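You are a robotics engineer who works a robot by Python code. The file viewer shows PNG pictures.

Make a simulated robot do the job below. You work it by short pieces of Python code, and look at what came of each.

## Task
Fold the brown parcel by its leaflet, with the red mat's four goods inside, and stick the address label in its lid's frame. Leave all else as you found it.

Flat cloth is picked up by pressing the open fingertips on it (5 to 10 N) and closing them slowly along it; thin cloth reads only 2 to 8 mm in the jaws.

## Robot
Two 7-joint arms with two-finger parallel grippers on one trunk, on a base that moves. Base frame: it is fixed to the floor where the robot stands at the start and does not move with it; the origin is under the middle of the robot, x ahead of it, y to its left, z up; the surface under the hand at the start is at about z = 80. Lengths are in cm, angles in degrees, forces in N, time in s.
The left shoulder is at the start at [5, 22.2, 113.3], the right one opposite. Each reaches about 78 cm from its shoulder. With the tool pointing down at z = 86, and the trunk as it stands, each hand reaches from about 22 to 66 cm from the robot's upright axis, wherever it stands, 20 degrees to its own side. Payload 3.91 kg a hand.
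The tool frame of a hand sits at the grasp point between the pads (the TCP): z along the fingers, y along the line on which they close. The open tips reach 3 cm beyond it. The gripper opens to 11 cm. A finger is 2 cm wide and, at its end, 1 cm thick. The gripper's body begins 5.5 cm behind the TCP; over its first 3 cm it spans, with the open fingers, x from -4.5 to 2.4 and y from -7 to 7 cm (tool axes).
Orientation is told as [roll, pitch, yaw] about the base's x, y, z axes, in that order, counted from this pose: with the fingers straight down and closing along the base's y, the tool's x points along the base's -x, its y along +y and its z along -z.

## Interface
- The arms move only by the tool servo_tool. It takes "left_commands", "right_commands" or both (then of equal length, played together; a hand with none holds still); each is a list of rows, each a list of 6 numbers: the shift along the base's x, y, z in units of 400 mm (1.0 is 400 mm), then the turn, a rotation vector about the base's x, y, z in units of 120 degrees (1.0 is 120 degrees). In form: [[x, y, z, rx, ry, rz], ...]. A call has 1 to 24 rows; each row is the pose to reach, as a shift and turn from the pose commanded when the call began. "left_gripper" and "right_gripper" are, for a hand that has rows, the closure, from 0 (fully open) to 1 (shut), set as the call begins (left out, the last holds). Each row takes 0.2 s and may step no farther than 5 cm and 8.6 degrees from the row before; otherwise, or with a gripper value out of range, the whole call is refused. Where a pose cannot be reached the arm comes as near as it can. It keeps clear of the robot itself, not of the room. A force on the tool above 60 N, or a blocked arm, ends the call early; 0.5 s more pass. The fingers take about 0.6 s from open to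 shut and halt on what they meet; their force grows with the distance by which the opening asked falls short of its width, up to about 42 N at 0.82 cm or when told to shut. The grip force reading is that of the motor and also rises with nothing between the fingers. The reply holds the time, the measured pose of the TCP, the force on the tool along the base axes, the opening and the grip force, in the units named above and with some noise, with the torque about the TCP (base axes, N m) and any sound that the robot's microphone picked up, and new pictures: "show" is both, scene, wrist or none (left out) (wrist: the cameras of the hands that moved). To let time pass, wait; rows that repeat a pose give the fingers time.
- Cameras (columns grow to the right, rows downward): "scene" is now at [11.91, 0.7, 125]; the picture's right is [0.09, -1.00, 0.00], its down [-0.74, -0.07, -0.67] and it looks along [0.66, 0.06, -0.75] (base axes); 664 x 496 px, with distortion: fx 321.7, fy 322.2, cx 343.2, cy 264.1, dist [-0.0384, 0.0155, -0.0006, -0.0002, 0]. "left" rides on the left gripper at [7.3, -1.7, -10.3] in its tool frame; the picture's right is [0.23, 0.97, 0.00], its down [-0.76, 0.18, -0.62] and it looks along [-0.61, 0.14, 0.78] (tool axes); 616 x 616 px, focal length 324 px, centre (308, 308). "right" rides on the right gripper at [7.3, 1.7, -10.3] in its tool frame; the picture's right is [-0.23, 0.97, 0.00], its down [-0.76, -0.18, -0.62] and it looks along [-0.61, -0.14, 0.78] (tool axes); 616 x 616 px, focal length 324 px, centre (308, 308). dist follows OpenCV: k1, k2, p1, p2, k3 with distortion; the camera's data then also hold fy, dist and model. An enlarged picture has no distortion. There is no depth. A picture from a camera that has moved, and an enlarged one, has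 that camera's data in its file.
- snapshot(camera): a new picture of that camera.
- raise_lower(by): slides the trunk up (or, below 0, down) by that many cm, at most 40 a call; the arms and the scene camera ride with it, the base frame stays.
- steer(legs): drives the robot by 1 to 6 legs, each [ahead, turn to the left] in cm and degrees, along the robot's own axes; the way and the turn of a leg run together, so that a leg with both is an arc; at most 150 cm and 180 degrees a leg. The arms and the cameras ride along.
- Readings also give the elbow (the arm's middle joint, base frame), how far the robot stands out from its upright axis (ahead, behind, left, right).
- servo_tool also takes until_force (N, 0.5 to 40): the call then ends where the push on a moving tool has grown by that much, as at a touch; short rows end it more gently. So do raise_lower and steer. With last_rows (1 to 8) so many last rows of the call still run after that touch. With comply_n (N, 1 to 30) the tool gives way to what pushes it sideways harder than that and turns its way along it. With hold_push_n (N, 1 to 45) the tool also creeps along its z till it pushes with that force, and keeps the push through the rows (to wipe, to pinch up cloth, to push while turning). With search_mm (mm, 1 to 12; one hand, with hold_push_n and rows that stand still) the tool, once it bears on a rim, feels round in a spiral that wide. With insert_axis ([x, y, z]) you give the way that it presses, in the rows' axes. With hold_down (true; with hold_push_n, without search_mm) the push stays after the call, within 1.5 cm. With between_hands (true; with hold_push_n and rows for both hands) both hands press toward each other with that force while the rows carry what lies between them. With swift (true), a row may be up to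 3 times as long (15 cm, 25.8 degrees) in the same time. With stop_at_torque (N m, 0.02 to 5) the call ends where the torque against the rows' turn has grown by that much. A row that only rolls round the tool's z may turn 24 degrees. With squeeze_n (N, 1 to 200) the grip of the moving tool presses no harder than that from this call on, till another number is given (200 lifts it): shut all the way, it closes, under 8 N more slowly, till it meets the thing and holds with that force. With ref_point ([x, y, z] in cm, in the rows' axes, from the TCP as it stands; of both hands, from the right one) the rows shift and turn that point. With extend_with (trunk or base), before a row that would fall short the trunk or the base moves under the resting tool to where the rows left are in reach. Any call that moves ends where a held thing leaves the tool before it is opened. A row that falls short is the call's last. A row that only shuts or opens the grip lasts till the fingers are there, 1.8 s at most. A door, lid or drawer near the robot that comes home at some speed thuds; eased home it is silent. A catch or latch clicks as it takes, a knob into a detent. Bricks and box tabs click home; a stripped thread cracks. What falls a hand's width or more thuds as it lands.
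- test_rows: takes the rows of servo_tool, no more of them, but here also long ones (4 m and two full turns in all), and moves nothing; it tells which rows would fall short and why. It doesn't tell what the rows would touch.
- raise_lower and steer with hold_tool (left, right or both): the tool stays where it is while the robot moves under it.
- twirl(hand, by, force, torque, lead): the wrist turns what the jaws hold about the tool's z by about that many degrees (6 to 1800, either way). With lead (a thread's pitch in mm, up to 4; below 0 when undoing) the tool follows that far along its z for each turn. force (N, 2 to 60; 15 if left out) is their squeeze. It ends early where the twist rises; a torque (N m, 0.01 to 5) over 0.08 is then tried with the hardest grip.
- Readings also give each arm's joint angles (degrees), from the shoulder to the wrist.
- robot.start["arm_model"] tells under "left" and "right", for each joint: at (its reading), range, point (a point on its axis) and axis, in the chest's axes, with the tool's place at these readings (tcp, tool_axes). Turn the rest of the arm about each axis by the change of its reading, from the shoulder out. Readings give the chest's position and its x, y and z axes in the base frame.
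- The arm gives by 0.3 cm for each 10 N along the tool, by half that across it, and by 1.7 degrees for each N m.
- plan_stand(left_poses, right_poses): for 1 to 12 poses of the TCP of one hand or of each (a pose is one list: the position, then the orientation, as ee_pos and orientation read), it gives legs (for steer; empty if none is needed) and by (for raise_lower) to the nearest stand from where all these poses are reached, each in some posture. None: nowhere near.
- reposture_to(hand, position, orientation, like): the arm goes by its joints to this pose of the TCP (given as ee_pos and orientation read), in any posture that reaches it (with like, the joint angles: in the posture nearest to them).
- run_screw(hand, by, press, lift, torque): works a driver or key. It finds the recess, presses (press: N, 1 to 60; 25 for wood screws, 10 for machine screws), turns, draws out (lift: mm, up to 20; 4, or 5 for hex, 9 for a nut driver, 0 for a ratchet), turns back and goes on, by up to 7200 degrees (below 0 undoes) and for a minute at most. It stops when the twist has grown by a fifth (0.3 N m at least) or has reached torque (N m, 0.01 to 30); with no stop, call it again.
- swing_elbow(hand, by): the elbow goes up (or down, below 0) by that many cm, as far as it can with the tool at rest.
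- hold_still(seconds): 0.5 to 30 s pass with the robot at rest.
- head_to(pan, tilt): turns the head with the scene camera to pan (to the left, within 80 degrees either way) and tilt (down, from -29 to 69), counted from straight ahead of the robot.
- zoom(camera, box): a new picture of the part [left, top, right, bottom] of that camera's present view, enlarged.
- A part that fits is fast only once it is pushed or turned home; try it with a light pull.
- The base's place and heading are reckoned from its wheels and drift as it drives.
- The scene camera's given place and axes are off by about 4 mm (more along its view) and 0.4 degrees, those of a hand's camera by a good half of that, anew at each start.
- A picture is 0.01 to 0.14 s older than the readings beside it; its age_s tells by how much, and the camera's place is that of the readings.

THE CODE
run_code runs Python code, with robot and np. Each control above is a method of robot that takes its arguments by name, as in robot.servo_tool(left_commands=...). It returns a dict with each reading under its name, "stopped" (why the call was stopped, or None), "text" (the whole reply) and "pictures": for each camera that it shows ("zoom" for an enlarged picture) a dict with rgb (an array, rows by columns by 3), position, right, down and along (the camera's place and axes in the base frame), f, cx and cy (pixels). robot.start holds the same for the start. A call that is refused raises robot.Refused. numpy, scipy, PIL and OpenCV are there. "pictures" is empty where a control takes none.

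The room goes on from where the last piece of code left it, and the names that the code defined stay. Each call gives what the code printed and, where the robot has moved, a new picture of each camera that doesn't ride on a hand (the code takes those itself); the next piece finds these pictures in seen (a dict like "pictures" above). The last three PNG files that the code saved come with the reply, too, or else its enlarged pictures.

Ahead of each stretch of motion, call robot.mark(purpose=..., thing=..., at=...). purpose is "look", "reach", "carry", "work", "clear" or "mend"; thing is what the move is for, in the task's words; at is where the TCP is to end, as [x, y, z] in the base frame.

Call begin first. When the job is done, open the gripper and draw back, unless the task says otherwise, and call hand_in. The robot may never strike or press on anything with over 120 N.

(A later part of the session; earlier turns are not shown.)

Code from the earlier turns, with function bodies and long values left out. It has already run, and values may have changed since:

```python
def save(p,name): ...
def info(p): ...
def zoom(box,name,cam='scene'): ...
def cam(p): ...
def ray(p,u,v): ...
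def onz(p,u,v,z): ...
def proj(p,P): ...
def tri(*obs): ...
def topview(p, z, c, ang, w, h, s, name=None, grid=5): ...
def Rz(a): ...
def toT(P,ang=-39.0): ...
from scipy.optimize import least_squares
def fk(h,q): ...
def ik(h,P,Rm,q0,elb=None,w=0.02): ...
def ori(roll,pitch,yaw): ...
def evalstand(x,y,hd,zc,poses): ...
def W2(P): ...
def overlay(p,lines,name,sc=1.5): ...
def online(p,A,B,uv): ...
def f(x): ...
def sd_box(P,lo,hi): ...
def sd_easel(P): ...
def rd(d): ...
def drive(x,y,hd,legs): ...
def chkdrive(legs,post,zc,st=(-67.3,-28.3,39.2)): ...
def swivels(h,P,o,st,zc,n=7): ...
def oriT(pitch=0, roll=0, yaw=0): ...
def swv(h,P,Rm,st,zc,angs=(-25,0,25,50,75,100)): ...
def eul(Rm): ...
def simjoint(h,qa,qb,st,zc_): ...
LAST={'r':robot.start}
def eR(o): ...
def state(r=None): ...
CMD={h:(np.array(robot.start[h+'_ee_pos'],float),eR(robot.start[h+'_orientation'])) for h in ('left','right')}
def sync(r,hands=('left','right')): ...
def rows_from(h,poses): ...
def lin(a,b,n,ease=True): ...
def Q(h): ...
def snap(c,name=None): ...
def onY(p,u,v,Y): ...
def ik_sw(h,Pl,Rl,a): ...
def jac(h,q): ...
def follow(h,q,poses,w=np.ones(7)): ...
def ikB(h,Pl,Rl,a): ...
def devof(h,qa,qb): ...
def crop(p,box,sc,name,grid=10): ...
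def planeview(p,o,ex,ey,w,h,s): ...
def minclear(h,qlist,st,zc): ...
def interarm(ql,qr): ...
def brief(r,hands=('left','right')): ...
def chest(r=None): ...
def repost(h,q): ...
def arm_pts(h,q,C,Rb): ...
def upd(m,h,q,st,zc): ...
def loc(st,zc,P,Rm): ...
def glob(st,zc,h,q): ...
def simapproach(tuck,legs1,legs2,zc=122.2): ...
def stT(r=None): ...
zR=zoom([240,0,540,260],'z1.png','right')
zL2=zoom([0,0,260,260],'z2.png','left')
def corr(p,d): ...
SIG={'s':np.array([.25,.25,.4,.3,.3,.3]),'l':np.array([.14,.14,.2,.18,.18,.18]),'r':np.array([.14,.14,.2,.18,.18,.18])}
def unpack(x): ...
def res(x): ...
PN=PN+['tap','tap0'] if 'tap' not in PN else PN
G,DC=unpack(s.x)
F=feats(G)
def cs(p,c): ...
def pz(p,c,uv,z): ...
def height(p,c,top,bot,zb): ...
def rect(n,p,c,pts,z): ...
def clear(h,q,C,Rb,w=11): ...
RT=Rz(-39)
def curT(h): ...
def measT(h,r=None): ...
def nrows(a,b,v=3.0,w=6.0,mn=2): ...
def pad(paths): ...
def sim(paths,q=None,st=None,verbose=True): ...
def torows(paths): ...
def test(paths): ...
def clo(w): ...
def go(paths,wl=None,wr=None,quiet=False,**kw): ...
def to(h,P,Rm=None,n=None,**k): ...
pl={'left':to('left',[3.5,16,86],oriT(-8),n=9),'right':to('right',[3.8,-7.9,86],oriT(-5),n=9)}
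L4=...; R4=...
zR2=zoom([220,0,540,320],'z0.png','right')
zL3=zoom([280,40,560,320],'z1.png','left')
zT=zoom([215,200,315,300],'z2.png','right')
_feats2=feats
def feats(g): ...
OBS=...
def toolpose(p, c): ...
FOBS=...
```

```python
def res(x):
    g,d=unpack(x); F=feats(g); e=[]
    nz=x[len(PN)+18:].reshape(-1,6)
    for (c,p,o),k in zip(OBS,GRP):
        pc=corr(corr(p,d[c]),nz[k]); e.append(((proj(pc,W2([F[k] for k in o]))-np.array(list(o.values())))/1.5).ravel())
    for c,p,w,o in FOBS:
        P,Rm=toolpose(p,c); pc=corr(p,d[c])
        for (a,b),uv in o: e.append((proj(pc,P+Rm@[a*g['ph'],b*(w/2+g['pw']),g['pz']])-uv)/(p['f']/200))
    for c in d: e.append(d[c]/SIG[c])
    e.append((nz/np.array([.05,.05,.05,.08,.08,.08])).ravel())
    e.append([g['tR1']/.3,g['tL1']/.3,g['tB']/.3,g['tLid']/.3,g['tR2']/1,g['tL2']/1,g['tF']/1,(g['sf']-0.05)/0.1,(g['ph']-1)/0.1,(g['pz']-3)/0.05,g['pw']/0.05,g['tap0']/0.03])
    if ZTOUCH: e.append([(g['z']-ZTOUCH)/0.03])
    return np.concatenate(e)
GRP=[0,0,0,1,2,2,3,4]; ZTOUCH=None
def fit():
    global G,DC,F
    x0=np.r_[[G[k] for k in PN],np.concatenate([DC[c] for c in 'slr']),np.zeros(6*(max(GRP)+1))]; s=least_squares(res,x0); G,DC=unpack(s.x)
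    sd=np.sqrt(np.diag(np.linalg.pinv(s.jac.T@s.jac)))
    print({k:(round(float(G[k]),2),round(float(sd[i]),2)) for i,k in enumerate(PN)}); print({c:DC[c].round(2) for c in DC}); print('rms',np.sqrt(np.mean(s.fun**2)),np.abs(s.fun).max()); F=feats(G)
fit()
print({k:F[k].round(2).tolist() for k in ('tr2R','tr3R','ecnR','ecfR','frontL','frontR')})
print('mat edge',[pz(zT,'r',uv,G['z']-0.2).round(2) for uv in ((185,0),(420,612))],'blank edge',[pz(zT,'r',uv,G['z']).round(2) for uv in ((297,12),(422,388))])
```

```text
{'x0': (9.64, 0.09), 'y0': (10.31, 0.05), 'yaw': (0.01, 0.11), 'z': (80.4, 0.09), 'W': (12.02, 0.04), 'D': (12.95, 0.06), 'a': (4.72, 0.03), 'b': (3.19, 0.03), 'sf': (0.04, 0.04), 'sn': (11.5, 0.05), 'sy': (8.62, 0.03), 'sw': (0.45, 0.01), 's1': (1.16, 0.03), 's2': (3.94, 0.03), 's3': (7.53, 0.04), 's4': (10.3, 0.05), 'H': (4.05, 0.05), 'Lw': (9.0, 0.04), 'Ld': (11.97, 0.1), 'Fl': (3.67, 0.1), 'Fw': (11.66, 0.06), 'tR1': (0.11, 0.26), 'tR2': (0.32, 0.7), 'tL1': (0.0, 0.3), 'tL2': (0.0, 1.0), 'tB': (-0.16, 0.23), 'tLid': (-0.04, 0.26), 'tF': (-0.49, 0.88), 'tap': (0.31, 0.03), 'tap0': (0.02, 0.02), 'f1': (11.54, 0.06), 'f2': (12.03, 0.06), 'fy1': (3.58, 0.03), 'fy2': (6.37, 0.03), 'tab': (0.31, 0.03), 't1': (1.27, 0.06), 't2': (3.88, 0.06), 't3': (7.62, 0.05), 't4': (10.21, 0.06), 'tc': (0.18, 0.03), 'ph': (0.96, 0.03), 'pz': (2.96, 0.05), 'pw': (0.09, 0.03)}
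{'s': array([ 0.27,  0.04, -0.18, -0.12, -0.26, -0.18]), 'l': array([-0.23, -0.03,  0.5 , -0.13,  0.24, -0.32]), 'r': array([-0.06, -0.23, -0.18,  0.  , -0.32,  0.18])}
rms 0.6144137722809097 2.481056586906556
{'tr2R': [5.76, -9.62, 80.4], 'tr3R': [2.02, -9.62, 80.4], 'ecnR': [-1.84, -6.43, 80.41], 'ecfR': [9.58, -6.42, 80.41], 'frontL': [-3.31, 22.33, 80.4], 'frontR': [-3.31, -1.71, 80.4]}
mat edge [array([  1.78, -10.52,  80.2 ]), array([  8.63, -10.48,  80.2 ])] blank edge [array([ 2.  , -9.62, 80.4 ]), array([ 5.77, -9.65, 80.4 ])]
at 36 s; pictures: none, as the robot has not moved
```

```python
def tipR(h='right',w=None,r=None):
    # pad tip-edge corners (near, far) of both fingers in the table frame
    r=r or LAST['r']; P,Rm=measT(h,r); w=w or r[h+'_gripper_width']
    return {n:np.array([P+Rm@[a*0.96,b*(w/2+0.05),2.97] for a in (1,-1)]).round(2).tolist() for n,b in (('left',1),('right',-1))}
robot.mark(purpose='work',thing='brown parcel: hold its floor down',at=list(W2([3.5,16,83.5])))
pl={'left':to('left',[3.5,16,83.9],n=2),'right':to('right',[3.6,-7.75,84.2],oriT(-4,2),n=2)}
r=go(pl,quiet=True)
r=go({'left':[curT('left')]*5},hold_push_n=15,hold_down=True)
print(r['text']); print(tipR('left'),tipR('right'))
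R5=snap('right'); zT2=zoom([200,170,420,390],'z0.png','right')
```

```text
left T [ 3.6  16.03 83.31] o [0.0, -7.8, -38.9] F [-6.  -1.  15.1] w 4.99 g 0.1 q [25.0, 2.0, -19.0, 83.0, 10.0, -98.0, 6.0] elb [-27.  19.  96.]
stopped None t 37.9 []
t: 37.9
left_ee_pos: [82.89, -9.81, 83.31]
left_orientation: [0.0, -7.8, -38.9]
left_wrist_force: [-5.3, 3.0, 15.1]
left_mean force: [-3.5, 2.39, 11.18]
left_still pressing with: 15
left_moment: [0.27, 0.11, 0.06]
left_gripper_width: 4.99
left_grasp_force: 0.1
left_joint angles: [24.9, 2.5, -19.1, 83.1, 9.6, -98.2, 6.5]
left_elbow: [61.04, 11.54, 95.93]
right_ee_pos: [67.83, -28.34, 84.27]
right_orientation: [1.8, -4.2, -39.1]
right_wrist_force: [0.0, 0.5, 1.0]
right_mean force: [0.0, -0.21, -0.04]
right_moment: [0.0, 0.02, 0.03]
right_gripper_width: 4.36
right_grasp_force: 0.1
right_joint angles: [17.2, -4.2, -18.3, 93.7, 1.0, -106.9, 32.0]
right_elbow: [38.98, -24.65, 94.84]
left joints allow a turn about the tool's z of: [210.0, -60.0]
trunk travel left (down, up): [-46.5, 1.7]
robot x, y, heading: [33.93, -0.65, -26.2]
stands out: [52.3, 29.3, 29.3, 29.3]
chest position: [33.46, -0.32, 122.44]
chest axes: [[0.8977, -0.4406, 0.0017], [0.4406, 0.8977, 0.0003], [-0.0017, 0.0005, 1.0]]
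head pan, tilt: [0.0, 55.1]
{'left': [[3.05, 18.58, 80.24], [4.95, 18.58, 80.5]], 'right': [[3.06, 13.49, 80.24], [4.96, 13.49, 80.5]]} {'left': [[2.82, -5.52, 81.31], [4.74, -5.53, 81.45]], 'right': [[2.82, -9.98, 81.17], [4.74, -9.98, 81.31]]}
at 38 s; pictures: scene, z0.png
```

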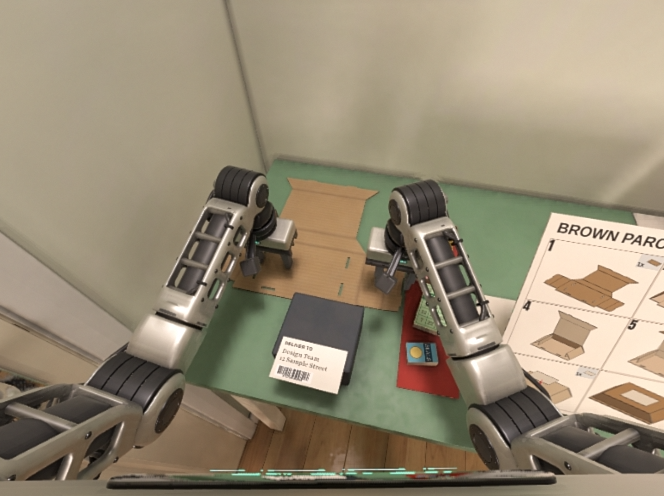

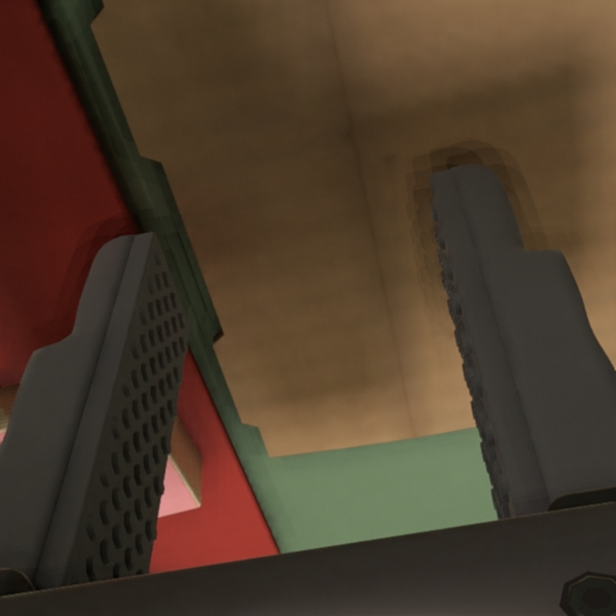

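```python
def tcp_from(pt,Rm,w,side,x=0.96):
    # side: +1 = finger on the tool's +y, -1 = on its -y; x: +0.96 near corner
    return np.array(pt,float)-Rm@[x,side*(w/2+0.05),2.97]
def FT(h,r=None):
    r=r or LAST['r']; f=r.get(h+'_mean force',r[h+'_wrist_force']); return (np.array(f)@RT).round(2),(np.array(r[h+'_moment'])@RT).round(3)
Rm=oriT(-3,4); w=3.8
P1=tcp_from([2.9,-9.78,80.6],Rm,w,-1); P2=tcp_from([2.9,-9.78,79.85],Rm,w,-1)
robot.mark(purpose='reach',thing='brown parcel, right end panel',at=list(W2(P2)))
r=go({'right':to('right',P1,Rm,n=3)},wr=w)
r=go({'right':to('right',P2,Rm,n=4)},until_force=3)
print(tipR(),FT('right'))
zT2=zoom([200,170,420,390],'z0.png','right')
```

```text
right T [ 3.73 -8.17 83.84] o [4.2, -3.2, -39.3] F [-0.5 -0.2  0. ] w 3.79 g 0.0 q [17.0, -4.0, -16.0, 93.0, 3.0, -106.0, 31.0] elb [-21. -23.  94.]
stopped None t 39.5 []
right T [ 3.78 -8.03 83.54] o [4.2, -3.1, -39.3] F [-0.8 -0.5  0.7] w 3.79 g 0.0 q [17.0, -4.0, -16.0, 93.0, 3.0, -105.0, 31.0] elb [-21. -23.  94.]
stopped stopped in row 4 (right hand): the force on the tool changed by as much as was asked; the commanded pose now lies on the row's line, as far along as the tool got t 40.8 ["stopped in row 4 (right hand): the force on the tool changed by as much as was asked; the commanded pose now lies on the row's line, as far along as the tool got"]
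{'left': [[2.98, -5.87, 80.67], [4.9, -5.88, 80.78]], 'right': [[2.98, -9.75, 80.39], [4.89, -9.76, 80.49]]} (array([-0.76, -0.49,  0.7 ]), array([-0.014,  0.001, -0.02 ]))
at 41 s; pictures: scene, z0.png
```

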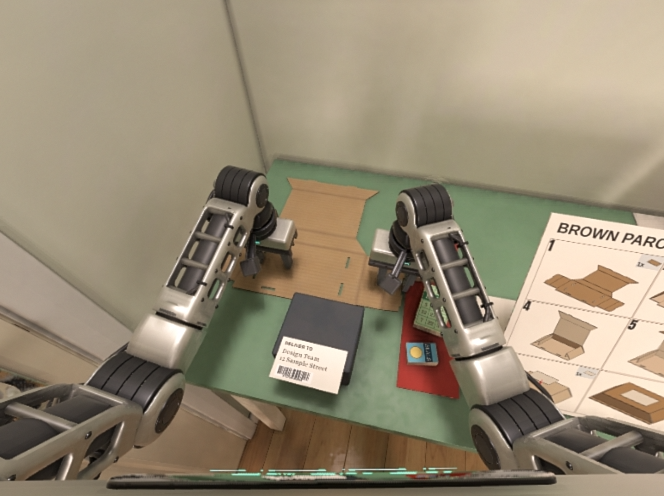

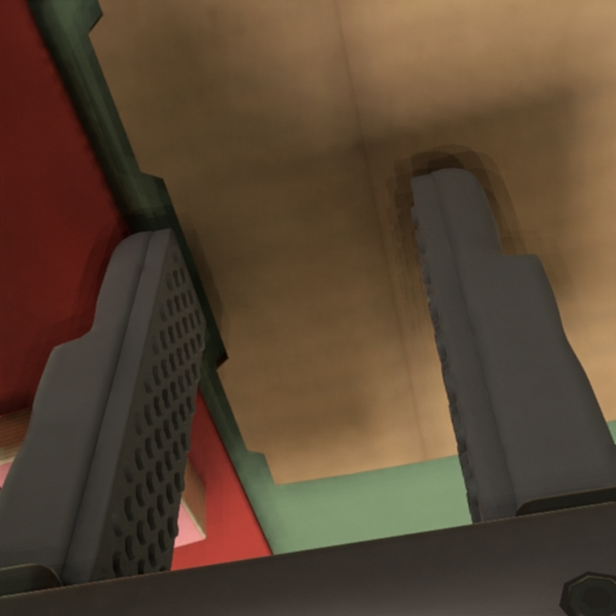

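```python
def still(h,n=3): return [curT(h)]*n
def wrench(n=4):
    r=robot.hold_still(seconds=0.5*n/4); LAST['r']=r; return r
P,_=curT('right'); CMD['right']=(CMD['right'][0],RT@Rm)
tgt=(np.array([P2[0],P2[1],P[2]-0.15]),Rm)
r=go({'right':[tgt]*4})
print(tipR(),FT('right'),FT('left'))
zT2=zoom([225,225,305,305],'z0.png','right')
```

```text
right T [ 3.76 -8.05 83.52] o [4.1, -3.3, -39.2] F [2.2 1.  2.3] w 3.78 g 0.0 q [16.0, -4.0, -16.0, 93.0, 3.0, -105.0, 31.0] elb [-21. -23.  94.]
stopped None t 41.6 []
{'left': [[2.97, -5.9, 80.65], [4.89, -5.9, 80.76]], 'right': [[2.98, -9.77, 80.37], [4.89, -9.77, 80.48]]} (array([1.85, 0.83, 2.26]), array([-0.068, -0.043,  0.04 ])) (array([-5.95, -0.3 , 14.04]), array([0.171, 0.202, 0.05 ]))
at 42 s; pictures: scene, z0.png
```

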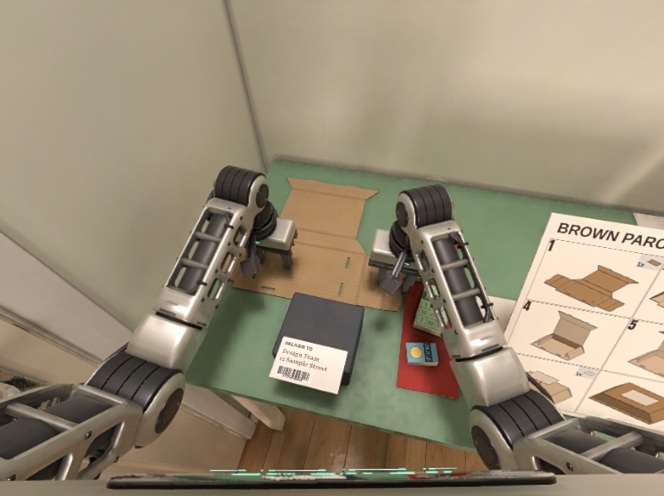

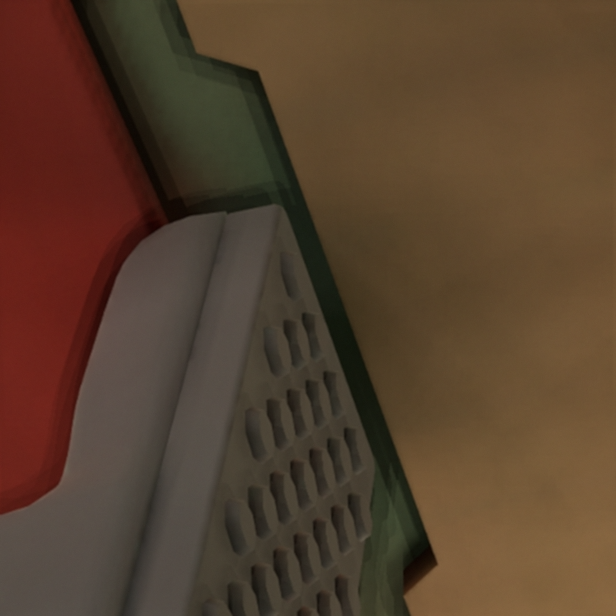

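```python
def rel(d,n=3,rv=(0,0,0),hold=0):
    d=RT@np.array(d,float); rv=RT@np.array(rv,float)
    rows=[list(d*(i/n)/40)+list(rv*(i/n)/120) for i in range(1,n+1)]
    return rows+[rows[-1]]*hold
robot.mark(purpose='work',thing='brown parcel: slide it clear of the mat',at=list(W2([3.6,16.5,83.3])))
r=robot.servo_tool(left_commands=rel([0,0.5,0],4,hold=2),hold_push_n=12,hold_down=True); sync(r,('left',)); brief(r); print(FT('left'),FT('right'))
zT2=zoom([225,225,305,305],'z0.png','right'); R5=snap('right'); L5=snap('left','l.png')
print('pad',tipR())
```

```text
left T [ 3.76 16.2  83.33] o [-0.3, -8.1, -38.9] F [-1.7 -3.9 11.1] w 4.94 g 0.0 q [25.0, 3.0, -19.0, 83.0, 10.0, -98.0, 6.0] elb [-27.  19.  96.]
right T [ 3.76 -8.05 83.5 ] o [4.1, -3.3, -39.2] F [1.2 0.7 2.8] w 3.77 g 0.0 q [16.0, -4.0, -16.0, 93.0, 3.0, -105.0, 31.0] elb [-21. -23.  94.]
stopped None t 43.0 []
(array([-2.48, -4.21, 10.9 ]), array([0.103, 0.096, 0.08 ])) (array([1.16, 0.99, 3.26]), array([-0.086, -0.005,  0.03 ]))
pad {'left': [[2.97, -5.9, 80.63], [4.89, -5.91, 80.74]], 'right': [[2.98, -9.76, 80.35], [4.89, -9.77, 80.46]]}
at 43 s; pictures: scene, z0.png, l.png
```

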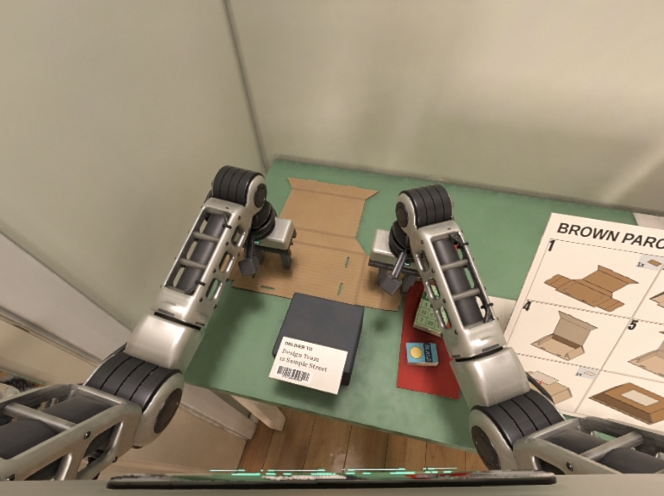

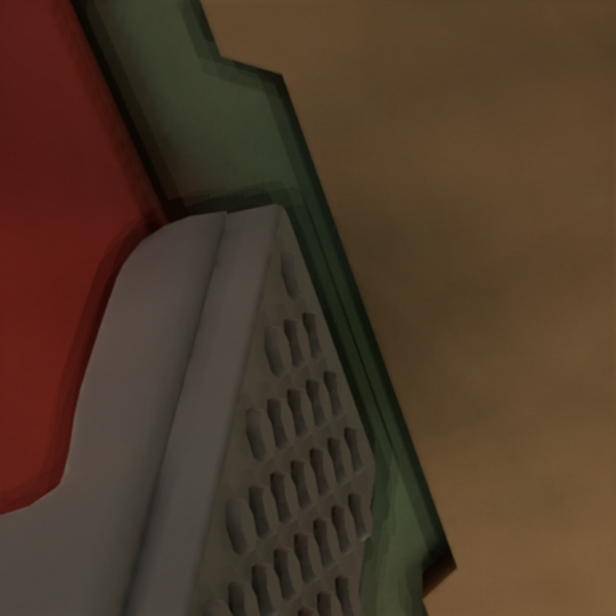

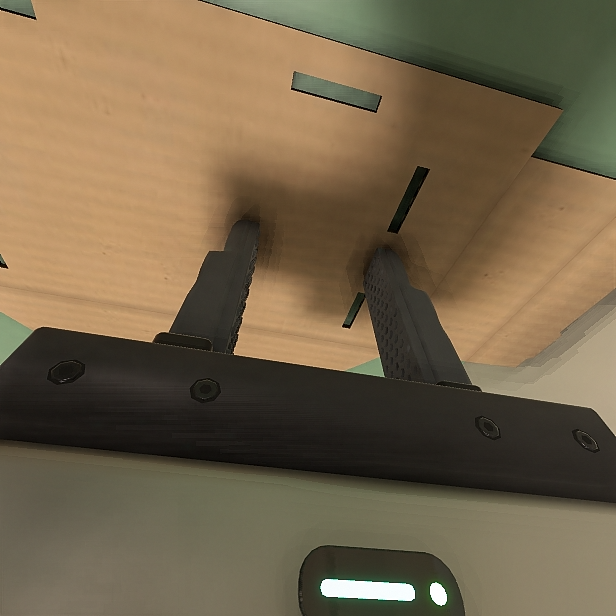

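```python
r=robot.servo_tool(left_commands=rel([0,0.35,0],3,hold=3),hold_push_n=12,hold_down=True); sync(r,('left',)); brief(r,('left',)); print(FT('left'),FT('right'))
zT2=zoom([225,225,305,305],'z0.png','right'); R5=snap('right'); L5=snap('left','l.png')
```

```text
left T [ 3.72 16.56 83.37] o [-0.3, -8.2, -38.9] F [-2.3 -4.3 13.7] w 4.94 g 0.0 q [25.0, 3.0, -19.0, 83.0, 10.0, -98.0, 6.0] elb [-27.  19.  96.]
stopped None t 44.4 []
(array([-1.43, -5.11, 12.03]), array([0.184, 0.123, 0.05 ])) (array([1.43, 0.99, 3.42]), array([-0.061, -0.036,  0.03 ]))
at 44 s; pictures: scene, z0.png, l.png
```

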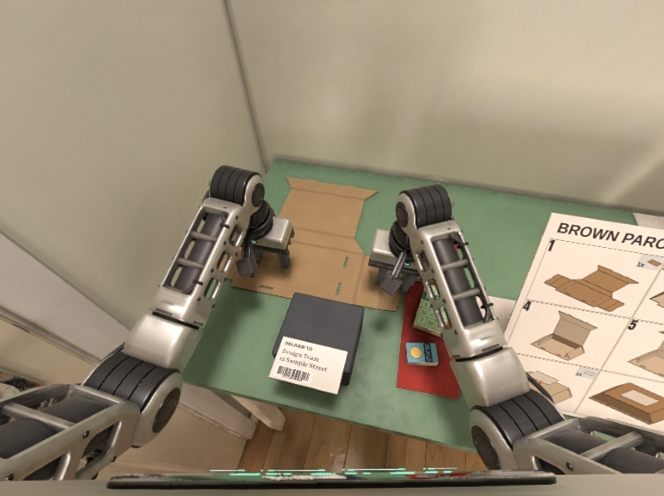

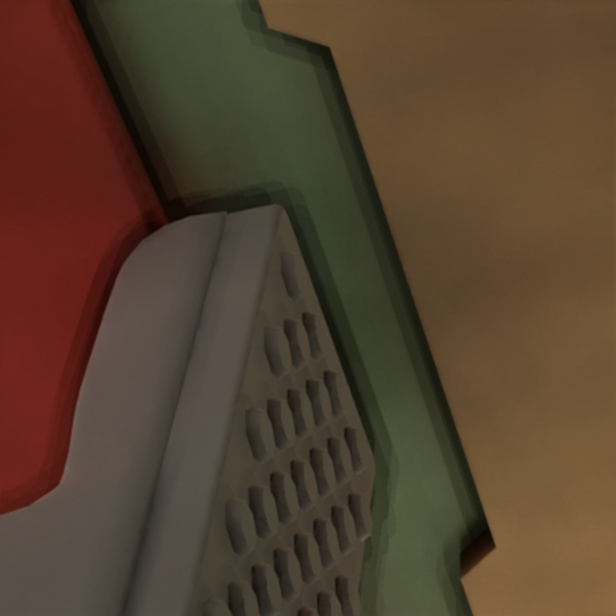

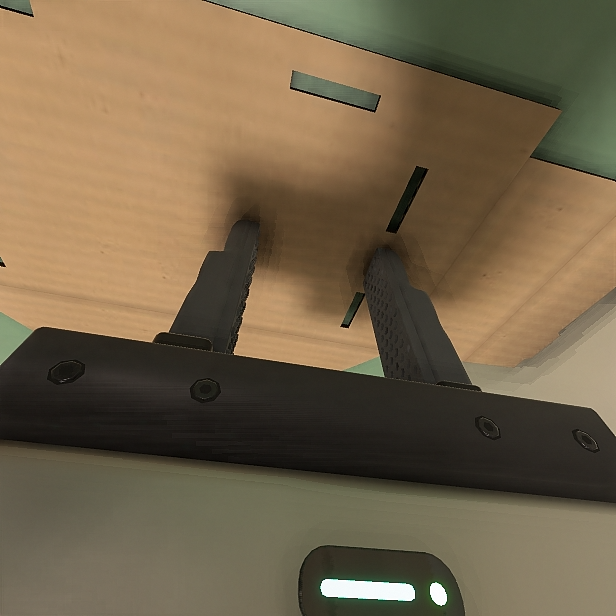

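```python
ZB=80.33
e1,e2=pz(zT2,'r',(330,47),ZB),pz(zT2,'r',(496,546),ZB); print(e1.round(2),e2.round(2),'pad',pz(zT2,'r',(277,205),80.37).round(2))
r=robot.servo_tool(left_commands=rel([0,-0.3,0],2,hold=2),hold_push_n=20,hold_down=True); sync(r,('left',)); print(FT('left'))
Ye=(e1[1]+e2[1])/2
Rm=oriT(-3,4); w=3.8
Pa=tcp_from([2.9,-9.55,80.5],Rm,w,-1); Pb=tcp_from([2.9,Ye-0.13,80.42],Rm,w,-1); Pc=tcp_from([2.9,Ye-0.13,79.85],Rm,w,-1)
robot.mark(purpose='reach',thing='brown parcel, right end panel',at=list(W2(Pc)))
r=go({'right':[(Pa,Rm),(Pb,Rm),(Pb,Rm)]},quiet=True); print(tipR(),FT('right'))
r=go({'right':to('right',Pc,Rm,n=4)},until_force=3)
print(tipR(),FT('right'))
zT2=zoom([225,225,305,305],'z0.png','right')
```

```text
[ 2.1  -9.23 80.33] [ 5.9  -9.27 80.33] pad [ 2.98 -9.84 80.37]
(array([-5.63,  0.19, 19.24]), array([ 0.17 ,  0.267, -0.02 ]))
{'left': [[2.82, -5.57, 80.6], [4.74, -5.59, 80.7]], 'right': [[2.81, -9.45, 80.32], [4.72, -9.47, 80.42]]} (array([ 0.17, -0.37,  0.3 ]), array([-0.025,  0.031, -0.02 ]))
right T [ 3.55 -7.68 83.26] o [4.1, -3.1, -39.4] F [-0.8  0.7  0.1] w 3.79 g 0.2 q [16.0, -4.0, -17.0, 92.0, 3.0, -104.0, 31.0] elb [-21. -23.  94.]
stopped stopped in row 4 (right hand): the force on the tool changed by as much as was asked; the commanded pose now lies on the row's line, as far along as the tool got t 47.6 ["stopped in row 4 (right hand): the force on the tool changed by as much as was asked; the commanded pose now lies on the row's line, as far along as the tool got"]
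{'left': [[2.76, -5.52, 80.39], [4.68, -5.53, 80.49]], 'right': [[2.75, -9.4, 80.11], [4.67, -9.41, 80.21]]} (array([-0.78,  0.65,  0.1 ]), array([-0.005,  0.022,  0.03 ]))
at 48 s; pictures: scene, z0.png
```

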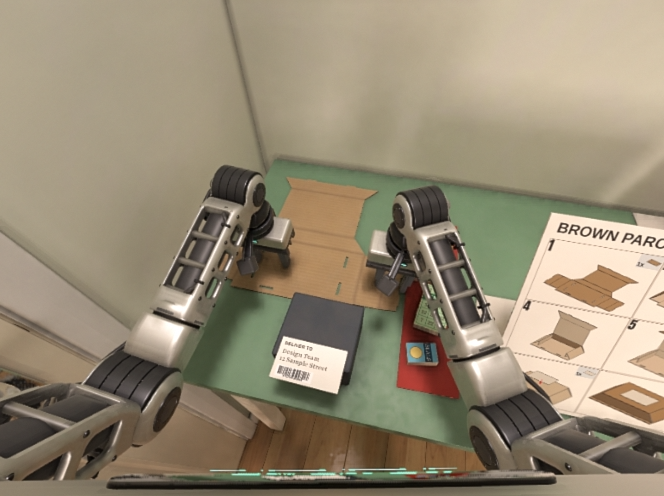

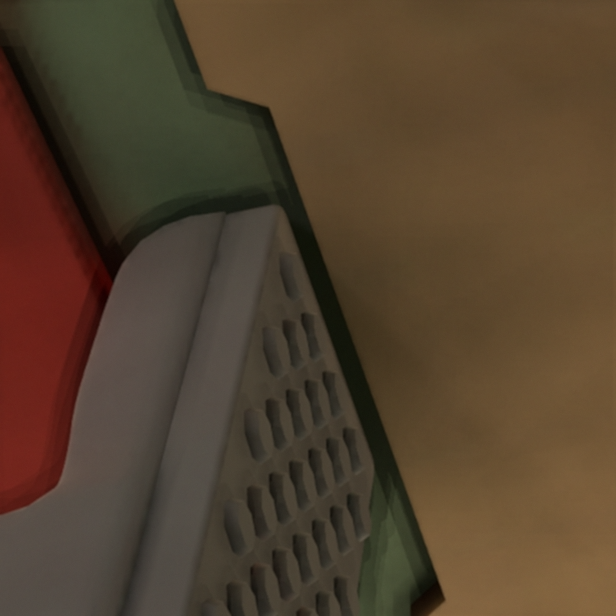

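```python
P,_=curT('right'); CMD['right']=(CMD['right'][0],RT@Rm)
robot.mark(purpose='work',thing='brown parcel: fold the right end panel (leaflet step 2)',at=list(W2([3.6,-2.5,84.6])))
r=go({'right':[(P+[0,0.15,0.03],Rm),(P+[0,0.3,0.03],Rm),(P+[0,0.45,0.03],Rm)]+[(P+[0,0.5,0.03],Rm)]*4})
print(tipR(),FT('right'),FT('left'))
zT2=zoom([225,225,305,305],'z0.png','right')
```

```text
right T [ 3.66 -7.46 83.18] o [3.5, -3.2, -39.5] F [-0.3 -7.1  1.5] w 3.85 g 3.5 q [17.0, -5.0, -17.0, 91.0, 2.0, -105.0, 32.0] elb [-21. -23.  95.]
stopped None t 49.0 []
{'left': [[2.88, -5.3, 80.29], [4.8, -5.32, 80.39]], 'right': [[2.86, -9.24, 80.05], [4.77, -9.26, 80.15]]} (array([-1.17, -6.67,  1.56]), array([-0.259, -0.03 , -0.03 ])) (array([-5.  ,  1.09, 18.37]), array([ 0.12 ,  0.265, -0.03 ]))
at 49 s; pictures: scene, z0.png
```

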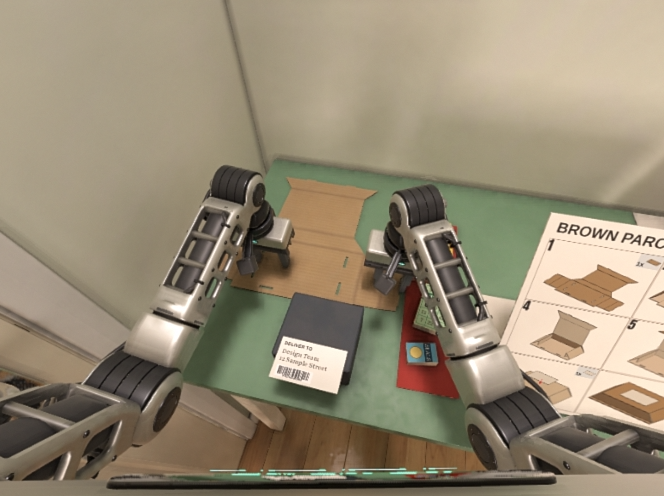

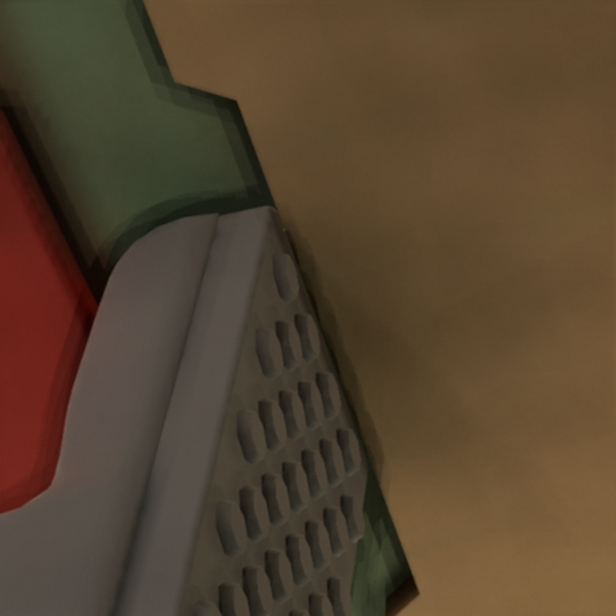

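```python
from scipy.optimize import brentq
def arcpose(th,Yh,zh,rad,t0,roll,w,S='R',X=2.85,pitch=-3,inner_z=None):
    # outer pad's tip edge on an arc about the crease; S: side of the box
    sg=-1 if S=='R' else 1; a=np.radians(th)
    pt=np.array([X,Yh+sg*(rad*np.cos(a)+t0*np.sin(a)),zh+rad*np.sin(a)-t0*np.cos(a)])
    def pose(ro):
        Rm=oriT(pitch,-sg*ro); return tcp_from(pt,Rm,w,sg),Rm     # ro>0: wrist outward
    if inner_z is not None:
        def low(ro):
            P,Rm=pose(ro); return min((P+Rm@[0.96,-sg*(w/2+0.05+k),2.97])[2] for k in (0,0.95))-inner_z
        roll=brentq(low,-45,20)
    return pose(roll),roll
Pc,Rc=curT('right'); tip0=Pc+Rc@[0.96,-(3.8/2+0.05),2.97]; print('cmd tip',tip0.round(2))
Yh,zh=-6.0,80.18; rad=Yh-tip0[1]; t0=zh-tip0[2]; print(rad,t0)
path=[]
for th in (2,5,8,11,14,17,20,23,25,25,25):
    ps,ro=arcpose(th,Yh,zh,rad,t0,0,3.8,X=tip0[0],inner_z=80.38); path.append(ps)
print('roll',ro); pl={'right':path}; sim(pl)
r=go(pl); print(tipR(),FT('right'),FT('left'))
zT2=zoom([190,130,450,390],'z0.png','right')
```

```text
cmd tip [ 2.75 -8.91 80.15]
2.910142452023731 0.03485011604021793
roll -11.87831908579604
sim {'reasel': 3.8, 'rblock': 4.1} inter 6.6 err 0.0 {'right': ([24.0, -8.0, -26.0, 82.0, -8.0, -112.0, 36.0], [-19.0, -20.0, 96.0])}
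right T [ 3.57 -6.13 83.98] o [-11.8, -3.2, -38.3] F [-0.8  0.5  0.6] w 3.78 g 0.0 q [24.0, -8.0, -26.0, 82.0, -8.0, -112.0, 36.0] elb [-19. -21.  96.]
stopped None t 51.3 []
{'left': [[2.78, -4.85, 80.63], [4.7, -4.82, 80.73]], 'right': [[2.78, -8.64, 81.42], [4.7, -8.62, 81.53]]} (array([ 0.02, -0.15, -0.3 ]), array([ 0.001,  0.014, -0.02 ])) (array([-5.14,  1.01, 18.68]), array([0.134, 0.263, 0.03 ]))
at 51 s; pictures: scene, z0.png
```

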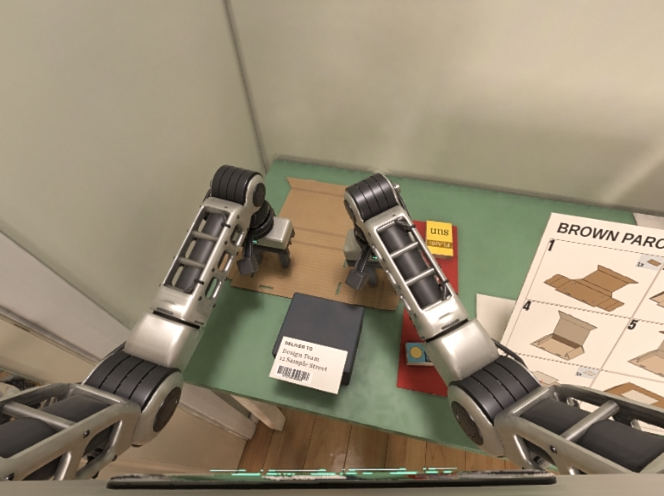

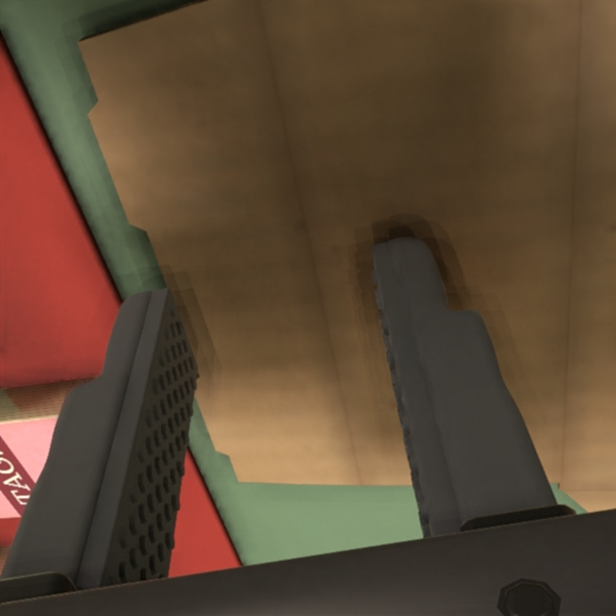

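```python
G['z']=80.36
_f3=feats
def feats(g):
    F=_f3(g); R=Rz(g['yaw']); o=np.array([g['x0'],g['y0'],g['z']]); c=lambda a:np.cos(np.radians(a)); s=lambda a:np.sin(np.radians(a))
    # folded side: mid-plane hinges; features on the inner ('') or outer ('O') face
    for S,sg in (('R',-1),('L',1)):
        t1=g['t%s1'%S]; t2=t1+g['t%s2'%S]; h0=np.array([g['W'],-0.15]); d1=np.array([c(t1),s(t1)]); n1=np.array([-s(t1),c(t1)]); d2=np.array([c(t2),s(t2)]); n2=np.array([-s(t2),c(t2)])
        h1=h0+g['a']*d1
        for suf,k in (('',0.15),('O',-0.15)):
            def put(name,x,p): F[name+S+suf]=R@np.array([x,sg*p[0],p[1]])+o
            put('ecf',-g['sf'],h1+k*n1); put('ecn',-g['sn'],h1+k*n1); put('rf',-g['sf'],h1+k*n2); put('rn',-g['sn'],h1+k*n2)
            t=h1+g['b']*d2+k*n2; put('tipf',-g['sf']-g['tap'],t); put('tipn',-g['sn']+g['tap'],t)
            for i in (1,2,3,4):
                put('tr%d'%i,-g['t%d'%i],t); put('tt%d'%i,-g['t%d'%i]+(-1 if i%2 else 1)*g['tc'],t+g['tab']*d2)
    return F
def fitnow(obs,free,commit=True,prior={}):
    def r_(x):
        g=dict(G); g.update(zip(free,x)); F=feats(g)
        e=[((proj(cs(p,c),W2([F[k] for k in o]))-np.array(list(o.values())))/(p['f']/500)).ravel() for c,p,o in obs]
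        e+= [[(g[k]-v)/sd] for k,(v,sd) in prior.items()]
        return np.concatenate(e)
    s=least_squares(r_,[G[k] for k in free]); sd=np.sqrt(np.diag(np.linalg.pinv(s.jac.T@s.jac)))
    print({k:(round(float(v),2),round(float(e),2)) for k,v,e in zip(free,s.x,sd)},'rms',round(float(np.sqrt(np.mean(s.fun**2))),2))
    if commit: G.update(zip(free,s.x))
fitnow([('r',zT2,dict(tipnR=(79,42),tr4R=(98,101),tt4R=(88,116),tt3R=(131,224),tr3R=(146,231),tt1R=(217,453),tr1R=(229,456),tipfR=(238,481),farR=(558,485),ecfR=(361,484)))],['x0','y0','yaw','tR2'])
L6=snap('left'); zoom([300,240,420,330],'z1.png')
```

```text
{'x0': (9.8, 0.05), 'y0': (10.77, 0.02), 'yaw': (-0.5, 0.16), 'tR2': (0.92, 0.73)} rms 0.87
at 51 s; pictures: z1.png
```

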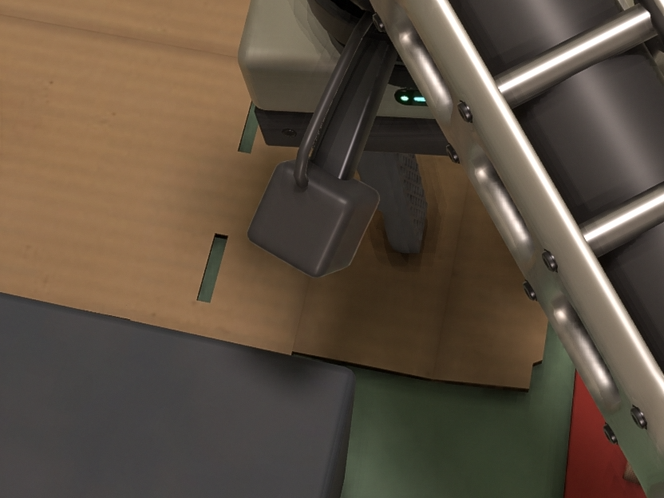

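```python
robot.mark(purpose='mend',thing='brown parcel, right end panel',at=list(W2([3.6,-7.6,83.2])))
Rm=oriT(-1,4.5); w=3.8; X=2.85
Pa=tcp_from([X,-9.42,80.6],Rm,w,-1); Pb=tcp_from([X,-9.42,80.08],Rm,w,-1)
path=to('right',Pa,Rm,n=5)+[(Pa,Rm),((Pa+Pb)/2,Rm),(Pb,Rm),(Pb,Rm),(Pb,Rm)]
r=go({'right':path}); print(tipR(),FT('right'))
Pc=tcp_from([X,-8.7,80.08],Rm,w,-1)
r=go({'right':lin((Pb,Rm),(Pc,Rm),3)+[(Pc,Rm)]*3},quiet=True); print(tipR(),FT('right'),r['right_grasp_force'])
z1=zoom([215,205,335,325],'z0.png','right')
Pd=tcp_from([X,-8.68,80.55],Rm,w,-1)
robot.mark(purpose='work',thing='brown parcel: fold the right end panel (leaflet step 2)',at=list(W2([3.6,-2.5,84.6])))
r=go({'right':lin((Pc,Rm),(Pd,Rm),2)+[(Pd,Rm)]*2},quiet=True); print(tipR(),FT('right'),r['right_grasp_force'],r['right_wrist_force'])
z2=zoom([215,205,335,325],'z1.png','right'); zT2=zoom([190,130,450,390],'z2.png','right')
```

```text
right T [ 3.84 -7.76 83.2 ] o [4.5, -1.0, -39.3] F [-0.6 -1.   0.2] w 3.78 g 0.1 q [18.0, -5.0, -15.0, 90.0, 4.0, -106.0, 30.0] elb [-21. -23.  95.]
stopped None t 53.4 []
{'left': [[2.94, -5.59, 80.38], [4.86, -5.6, 80.41]], 'right': [[2.93, -9.46, 80.07], [4.85, -9.47, 80.1]]} (array([-0.02,  0.05, -0.28]), array([-0.017, -0.027,  0.04 ]))
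{'left': [[2.93, -5.28, 80.34], [4.85, -5.3, 80.37]], 'right': [[2.91, -9.25, 80.08], [4.83, -9.26, 80.12]]} (array([-0.96, -8.62,  1.66]), array([-0.313,  0.068, -0.02 ])) 4.0
{'left': [[3.11, -5.31, 80.72], [5.03, -5.32, 80.75]], 'right': [[3.08, -9.26, 80.46], [5.0, -9.27, 80.5]]} (array([ 1.48, -8.42, -0.04]), array([-0.281, -0.034,  0.02 ])) 3.8 [-5.6, -7.7, -0.3]
at 56 s; pictures: scene, z0.png, z1.png, z2.png
```

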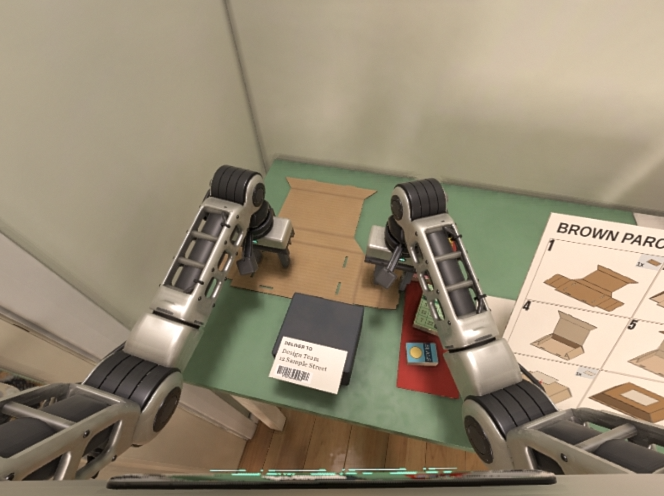

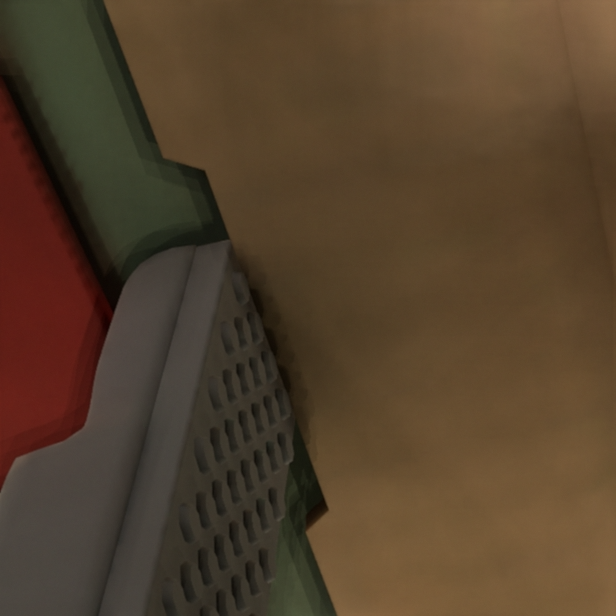

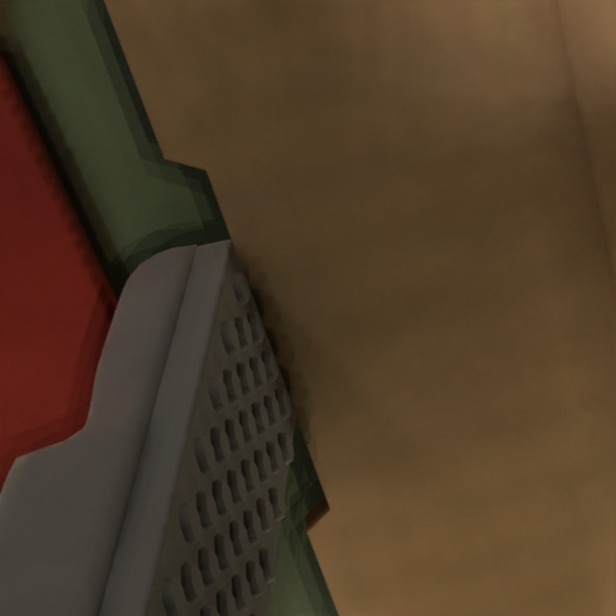

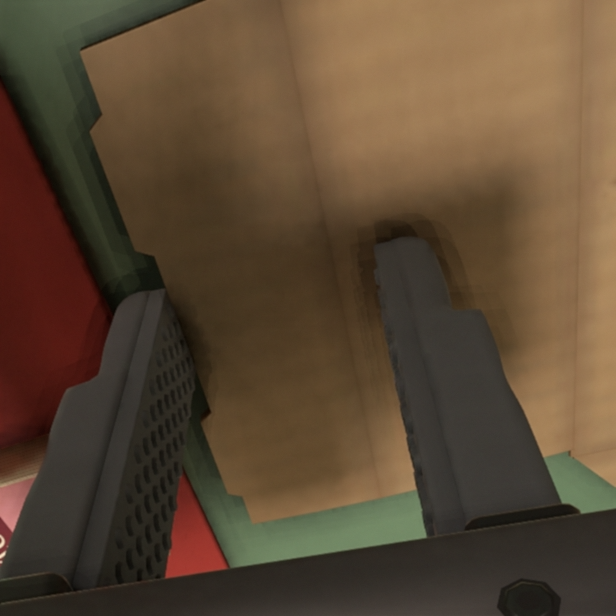

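```python
zE2=zoom([320,245,420,320],'z1.png')
fitnow([('r',zT2,dict(tipnR=(81,51),tr4R=(102,114),tt4R=(90,130),tt3R=(138,252),tr3R=(154,256),tr2R=(210,412),tt2R=(201,423),tt1R=(228,493),tr1R=(241,496),tipfR=(252,523),farR=(570,455),ecfR=(381,498)))],['x0','y0','tR1','tR2'],commit=False)
zT3=zoom([150,40,560,450],'z2.png','right')
```

```text
{'x0': (9.93, 0.02), 'y0': (10.69, 0.01), 'tR1': (2.93, 0.63), 'tR2': (0.73, 1.51)} rms 0.81
at 56 s; pictures: z1.png, z2.png
```

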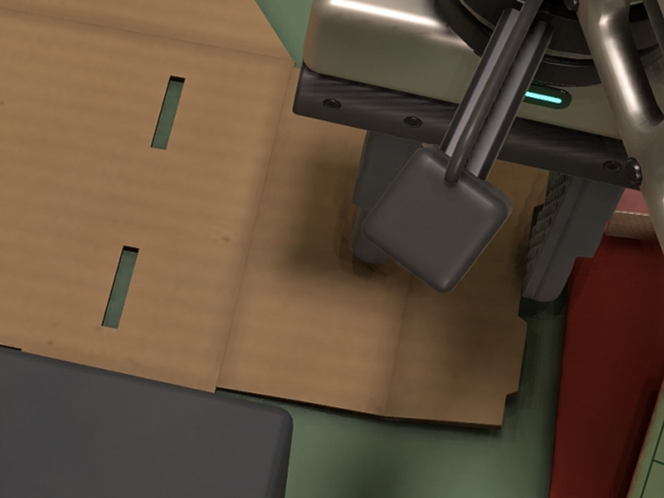

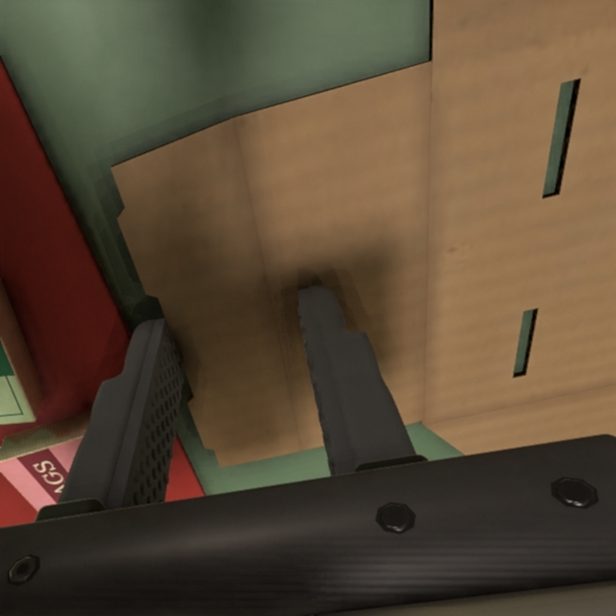

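```python
Yh,zh=-6.03,80.18; rad=2.68; t0=0.1
def step(ths,inner_z=80.4,roll=0,rad_=None,t0_=None,name='z0.png',hold=2,w=3.8):
    path=[]
    for th in ths:
        ps,ro=arcpose(th,Yh,zh,rad if rad_ is None else rad_,t0 if t0_ is None else t0_,roll,w,X=2.85,pitch=-1,inner_z=inner_z); path.append(ps)
    r=go({'right':path+[path[-1]]*hold},quiet=True); print(ths[-1],'roll %.1f'%ro,tipR(),FT('right'),r['right_grasp_force'])
    return zoom([170,110,470,410],name,'right')
a=step([11,12],name='z0.png')
if LAST['r']['right_grasp_force']>2:
    b=step([15,18],name='z1.png')
    if LAST['r']['right_grasp_force']>2: c=step([21,25],name='z2.png')
```

```text
12 roll -2.8 {'left': [[3.07, -5.25, 80.47], [4.99, -5.26, 80.51]], 'right': [[3.04, -9.23, 80.68], [4.96, -9.24, 80.72]]} (array([ 1.28, -8.92,  1.8 ]), array([-0.195,  0.035,  0.05 ])) 3.0
18 roll -6.1 {'left': [[3.0, -5.27, 80.44], [4.92, -5.27, 80.49]], 'right': [[2.98, -9.2, 80.89], [4.9, -9.2, 80.94]]} (array([ 1.  , -9.29,  2.85]), array([-0.189, -0.037, -0.05 ])) 3.4
25 roll -9.8 {'left': [[2.93, -4.63, 80.48], [4.85, -4.63, 80.52]], 'right': [[2.92, -8.44, 81.13], [4.84, -8.44, 81.16]]} (array([0.2 , 0.11, 0.16]), array([0.  , 0.  , 0.03])) 0.0
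at 58 s; pictures: scene, z0.png, z1.png, z2.png
```

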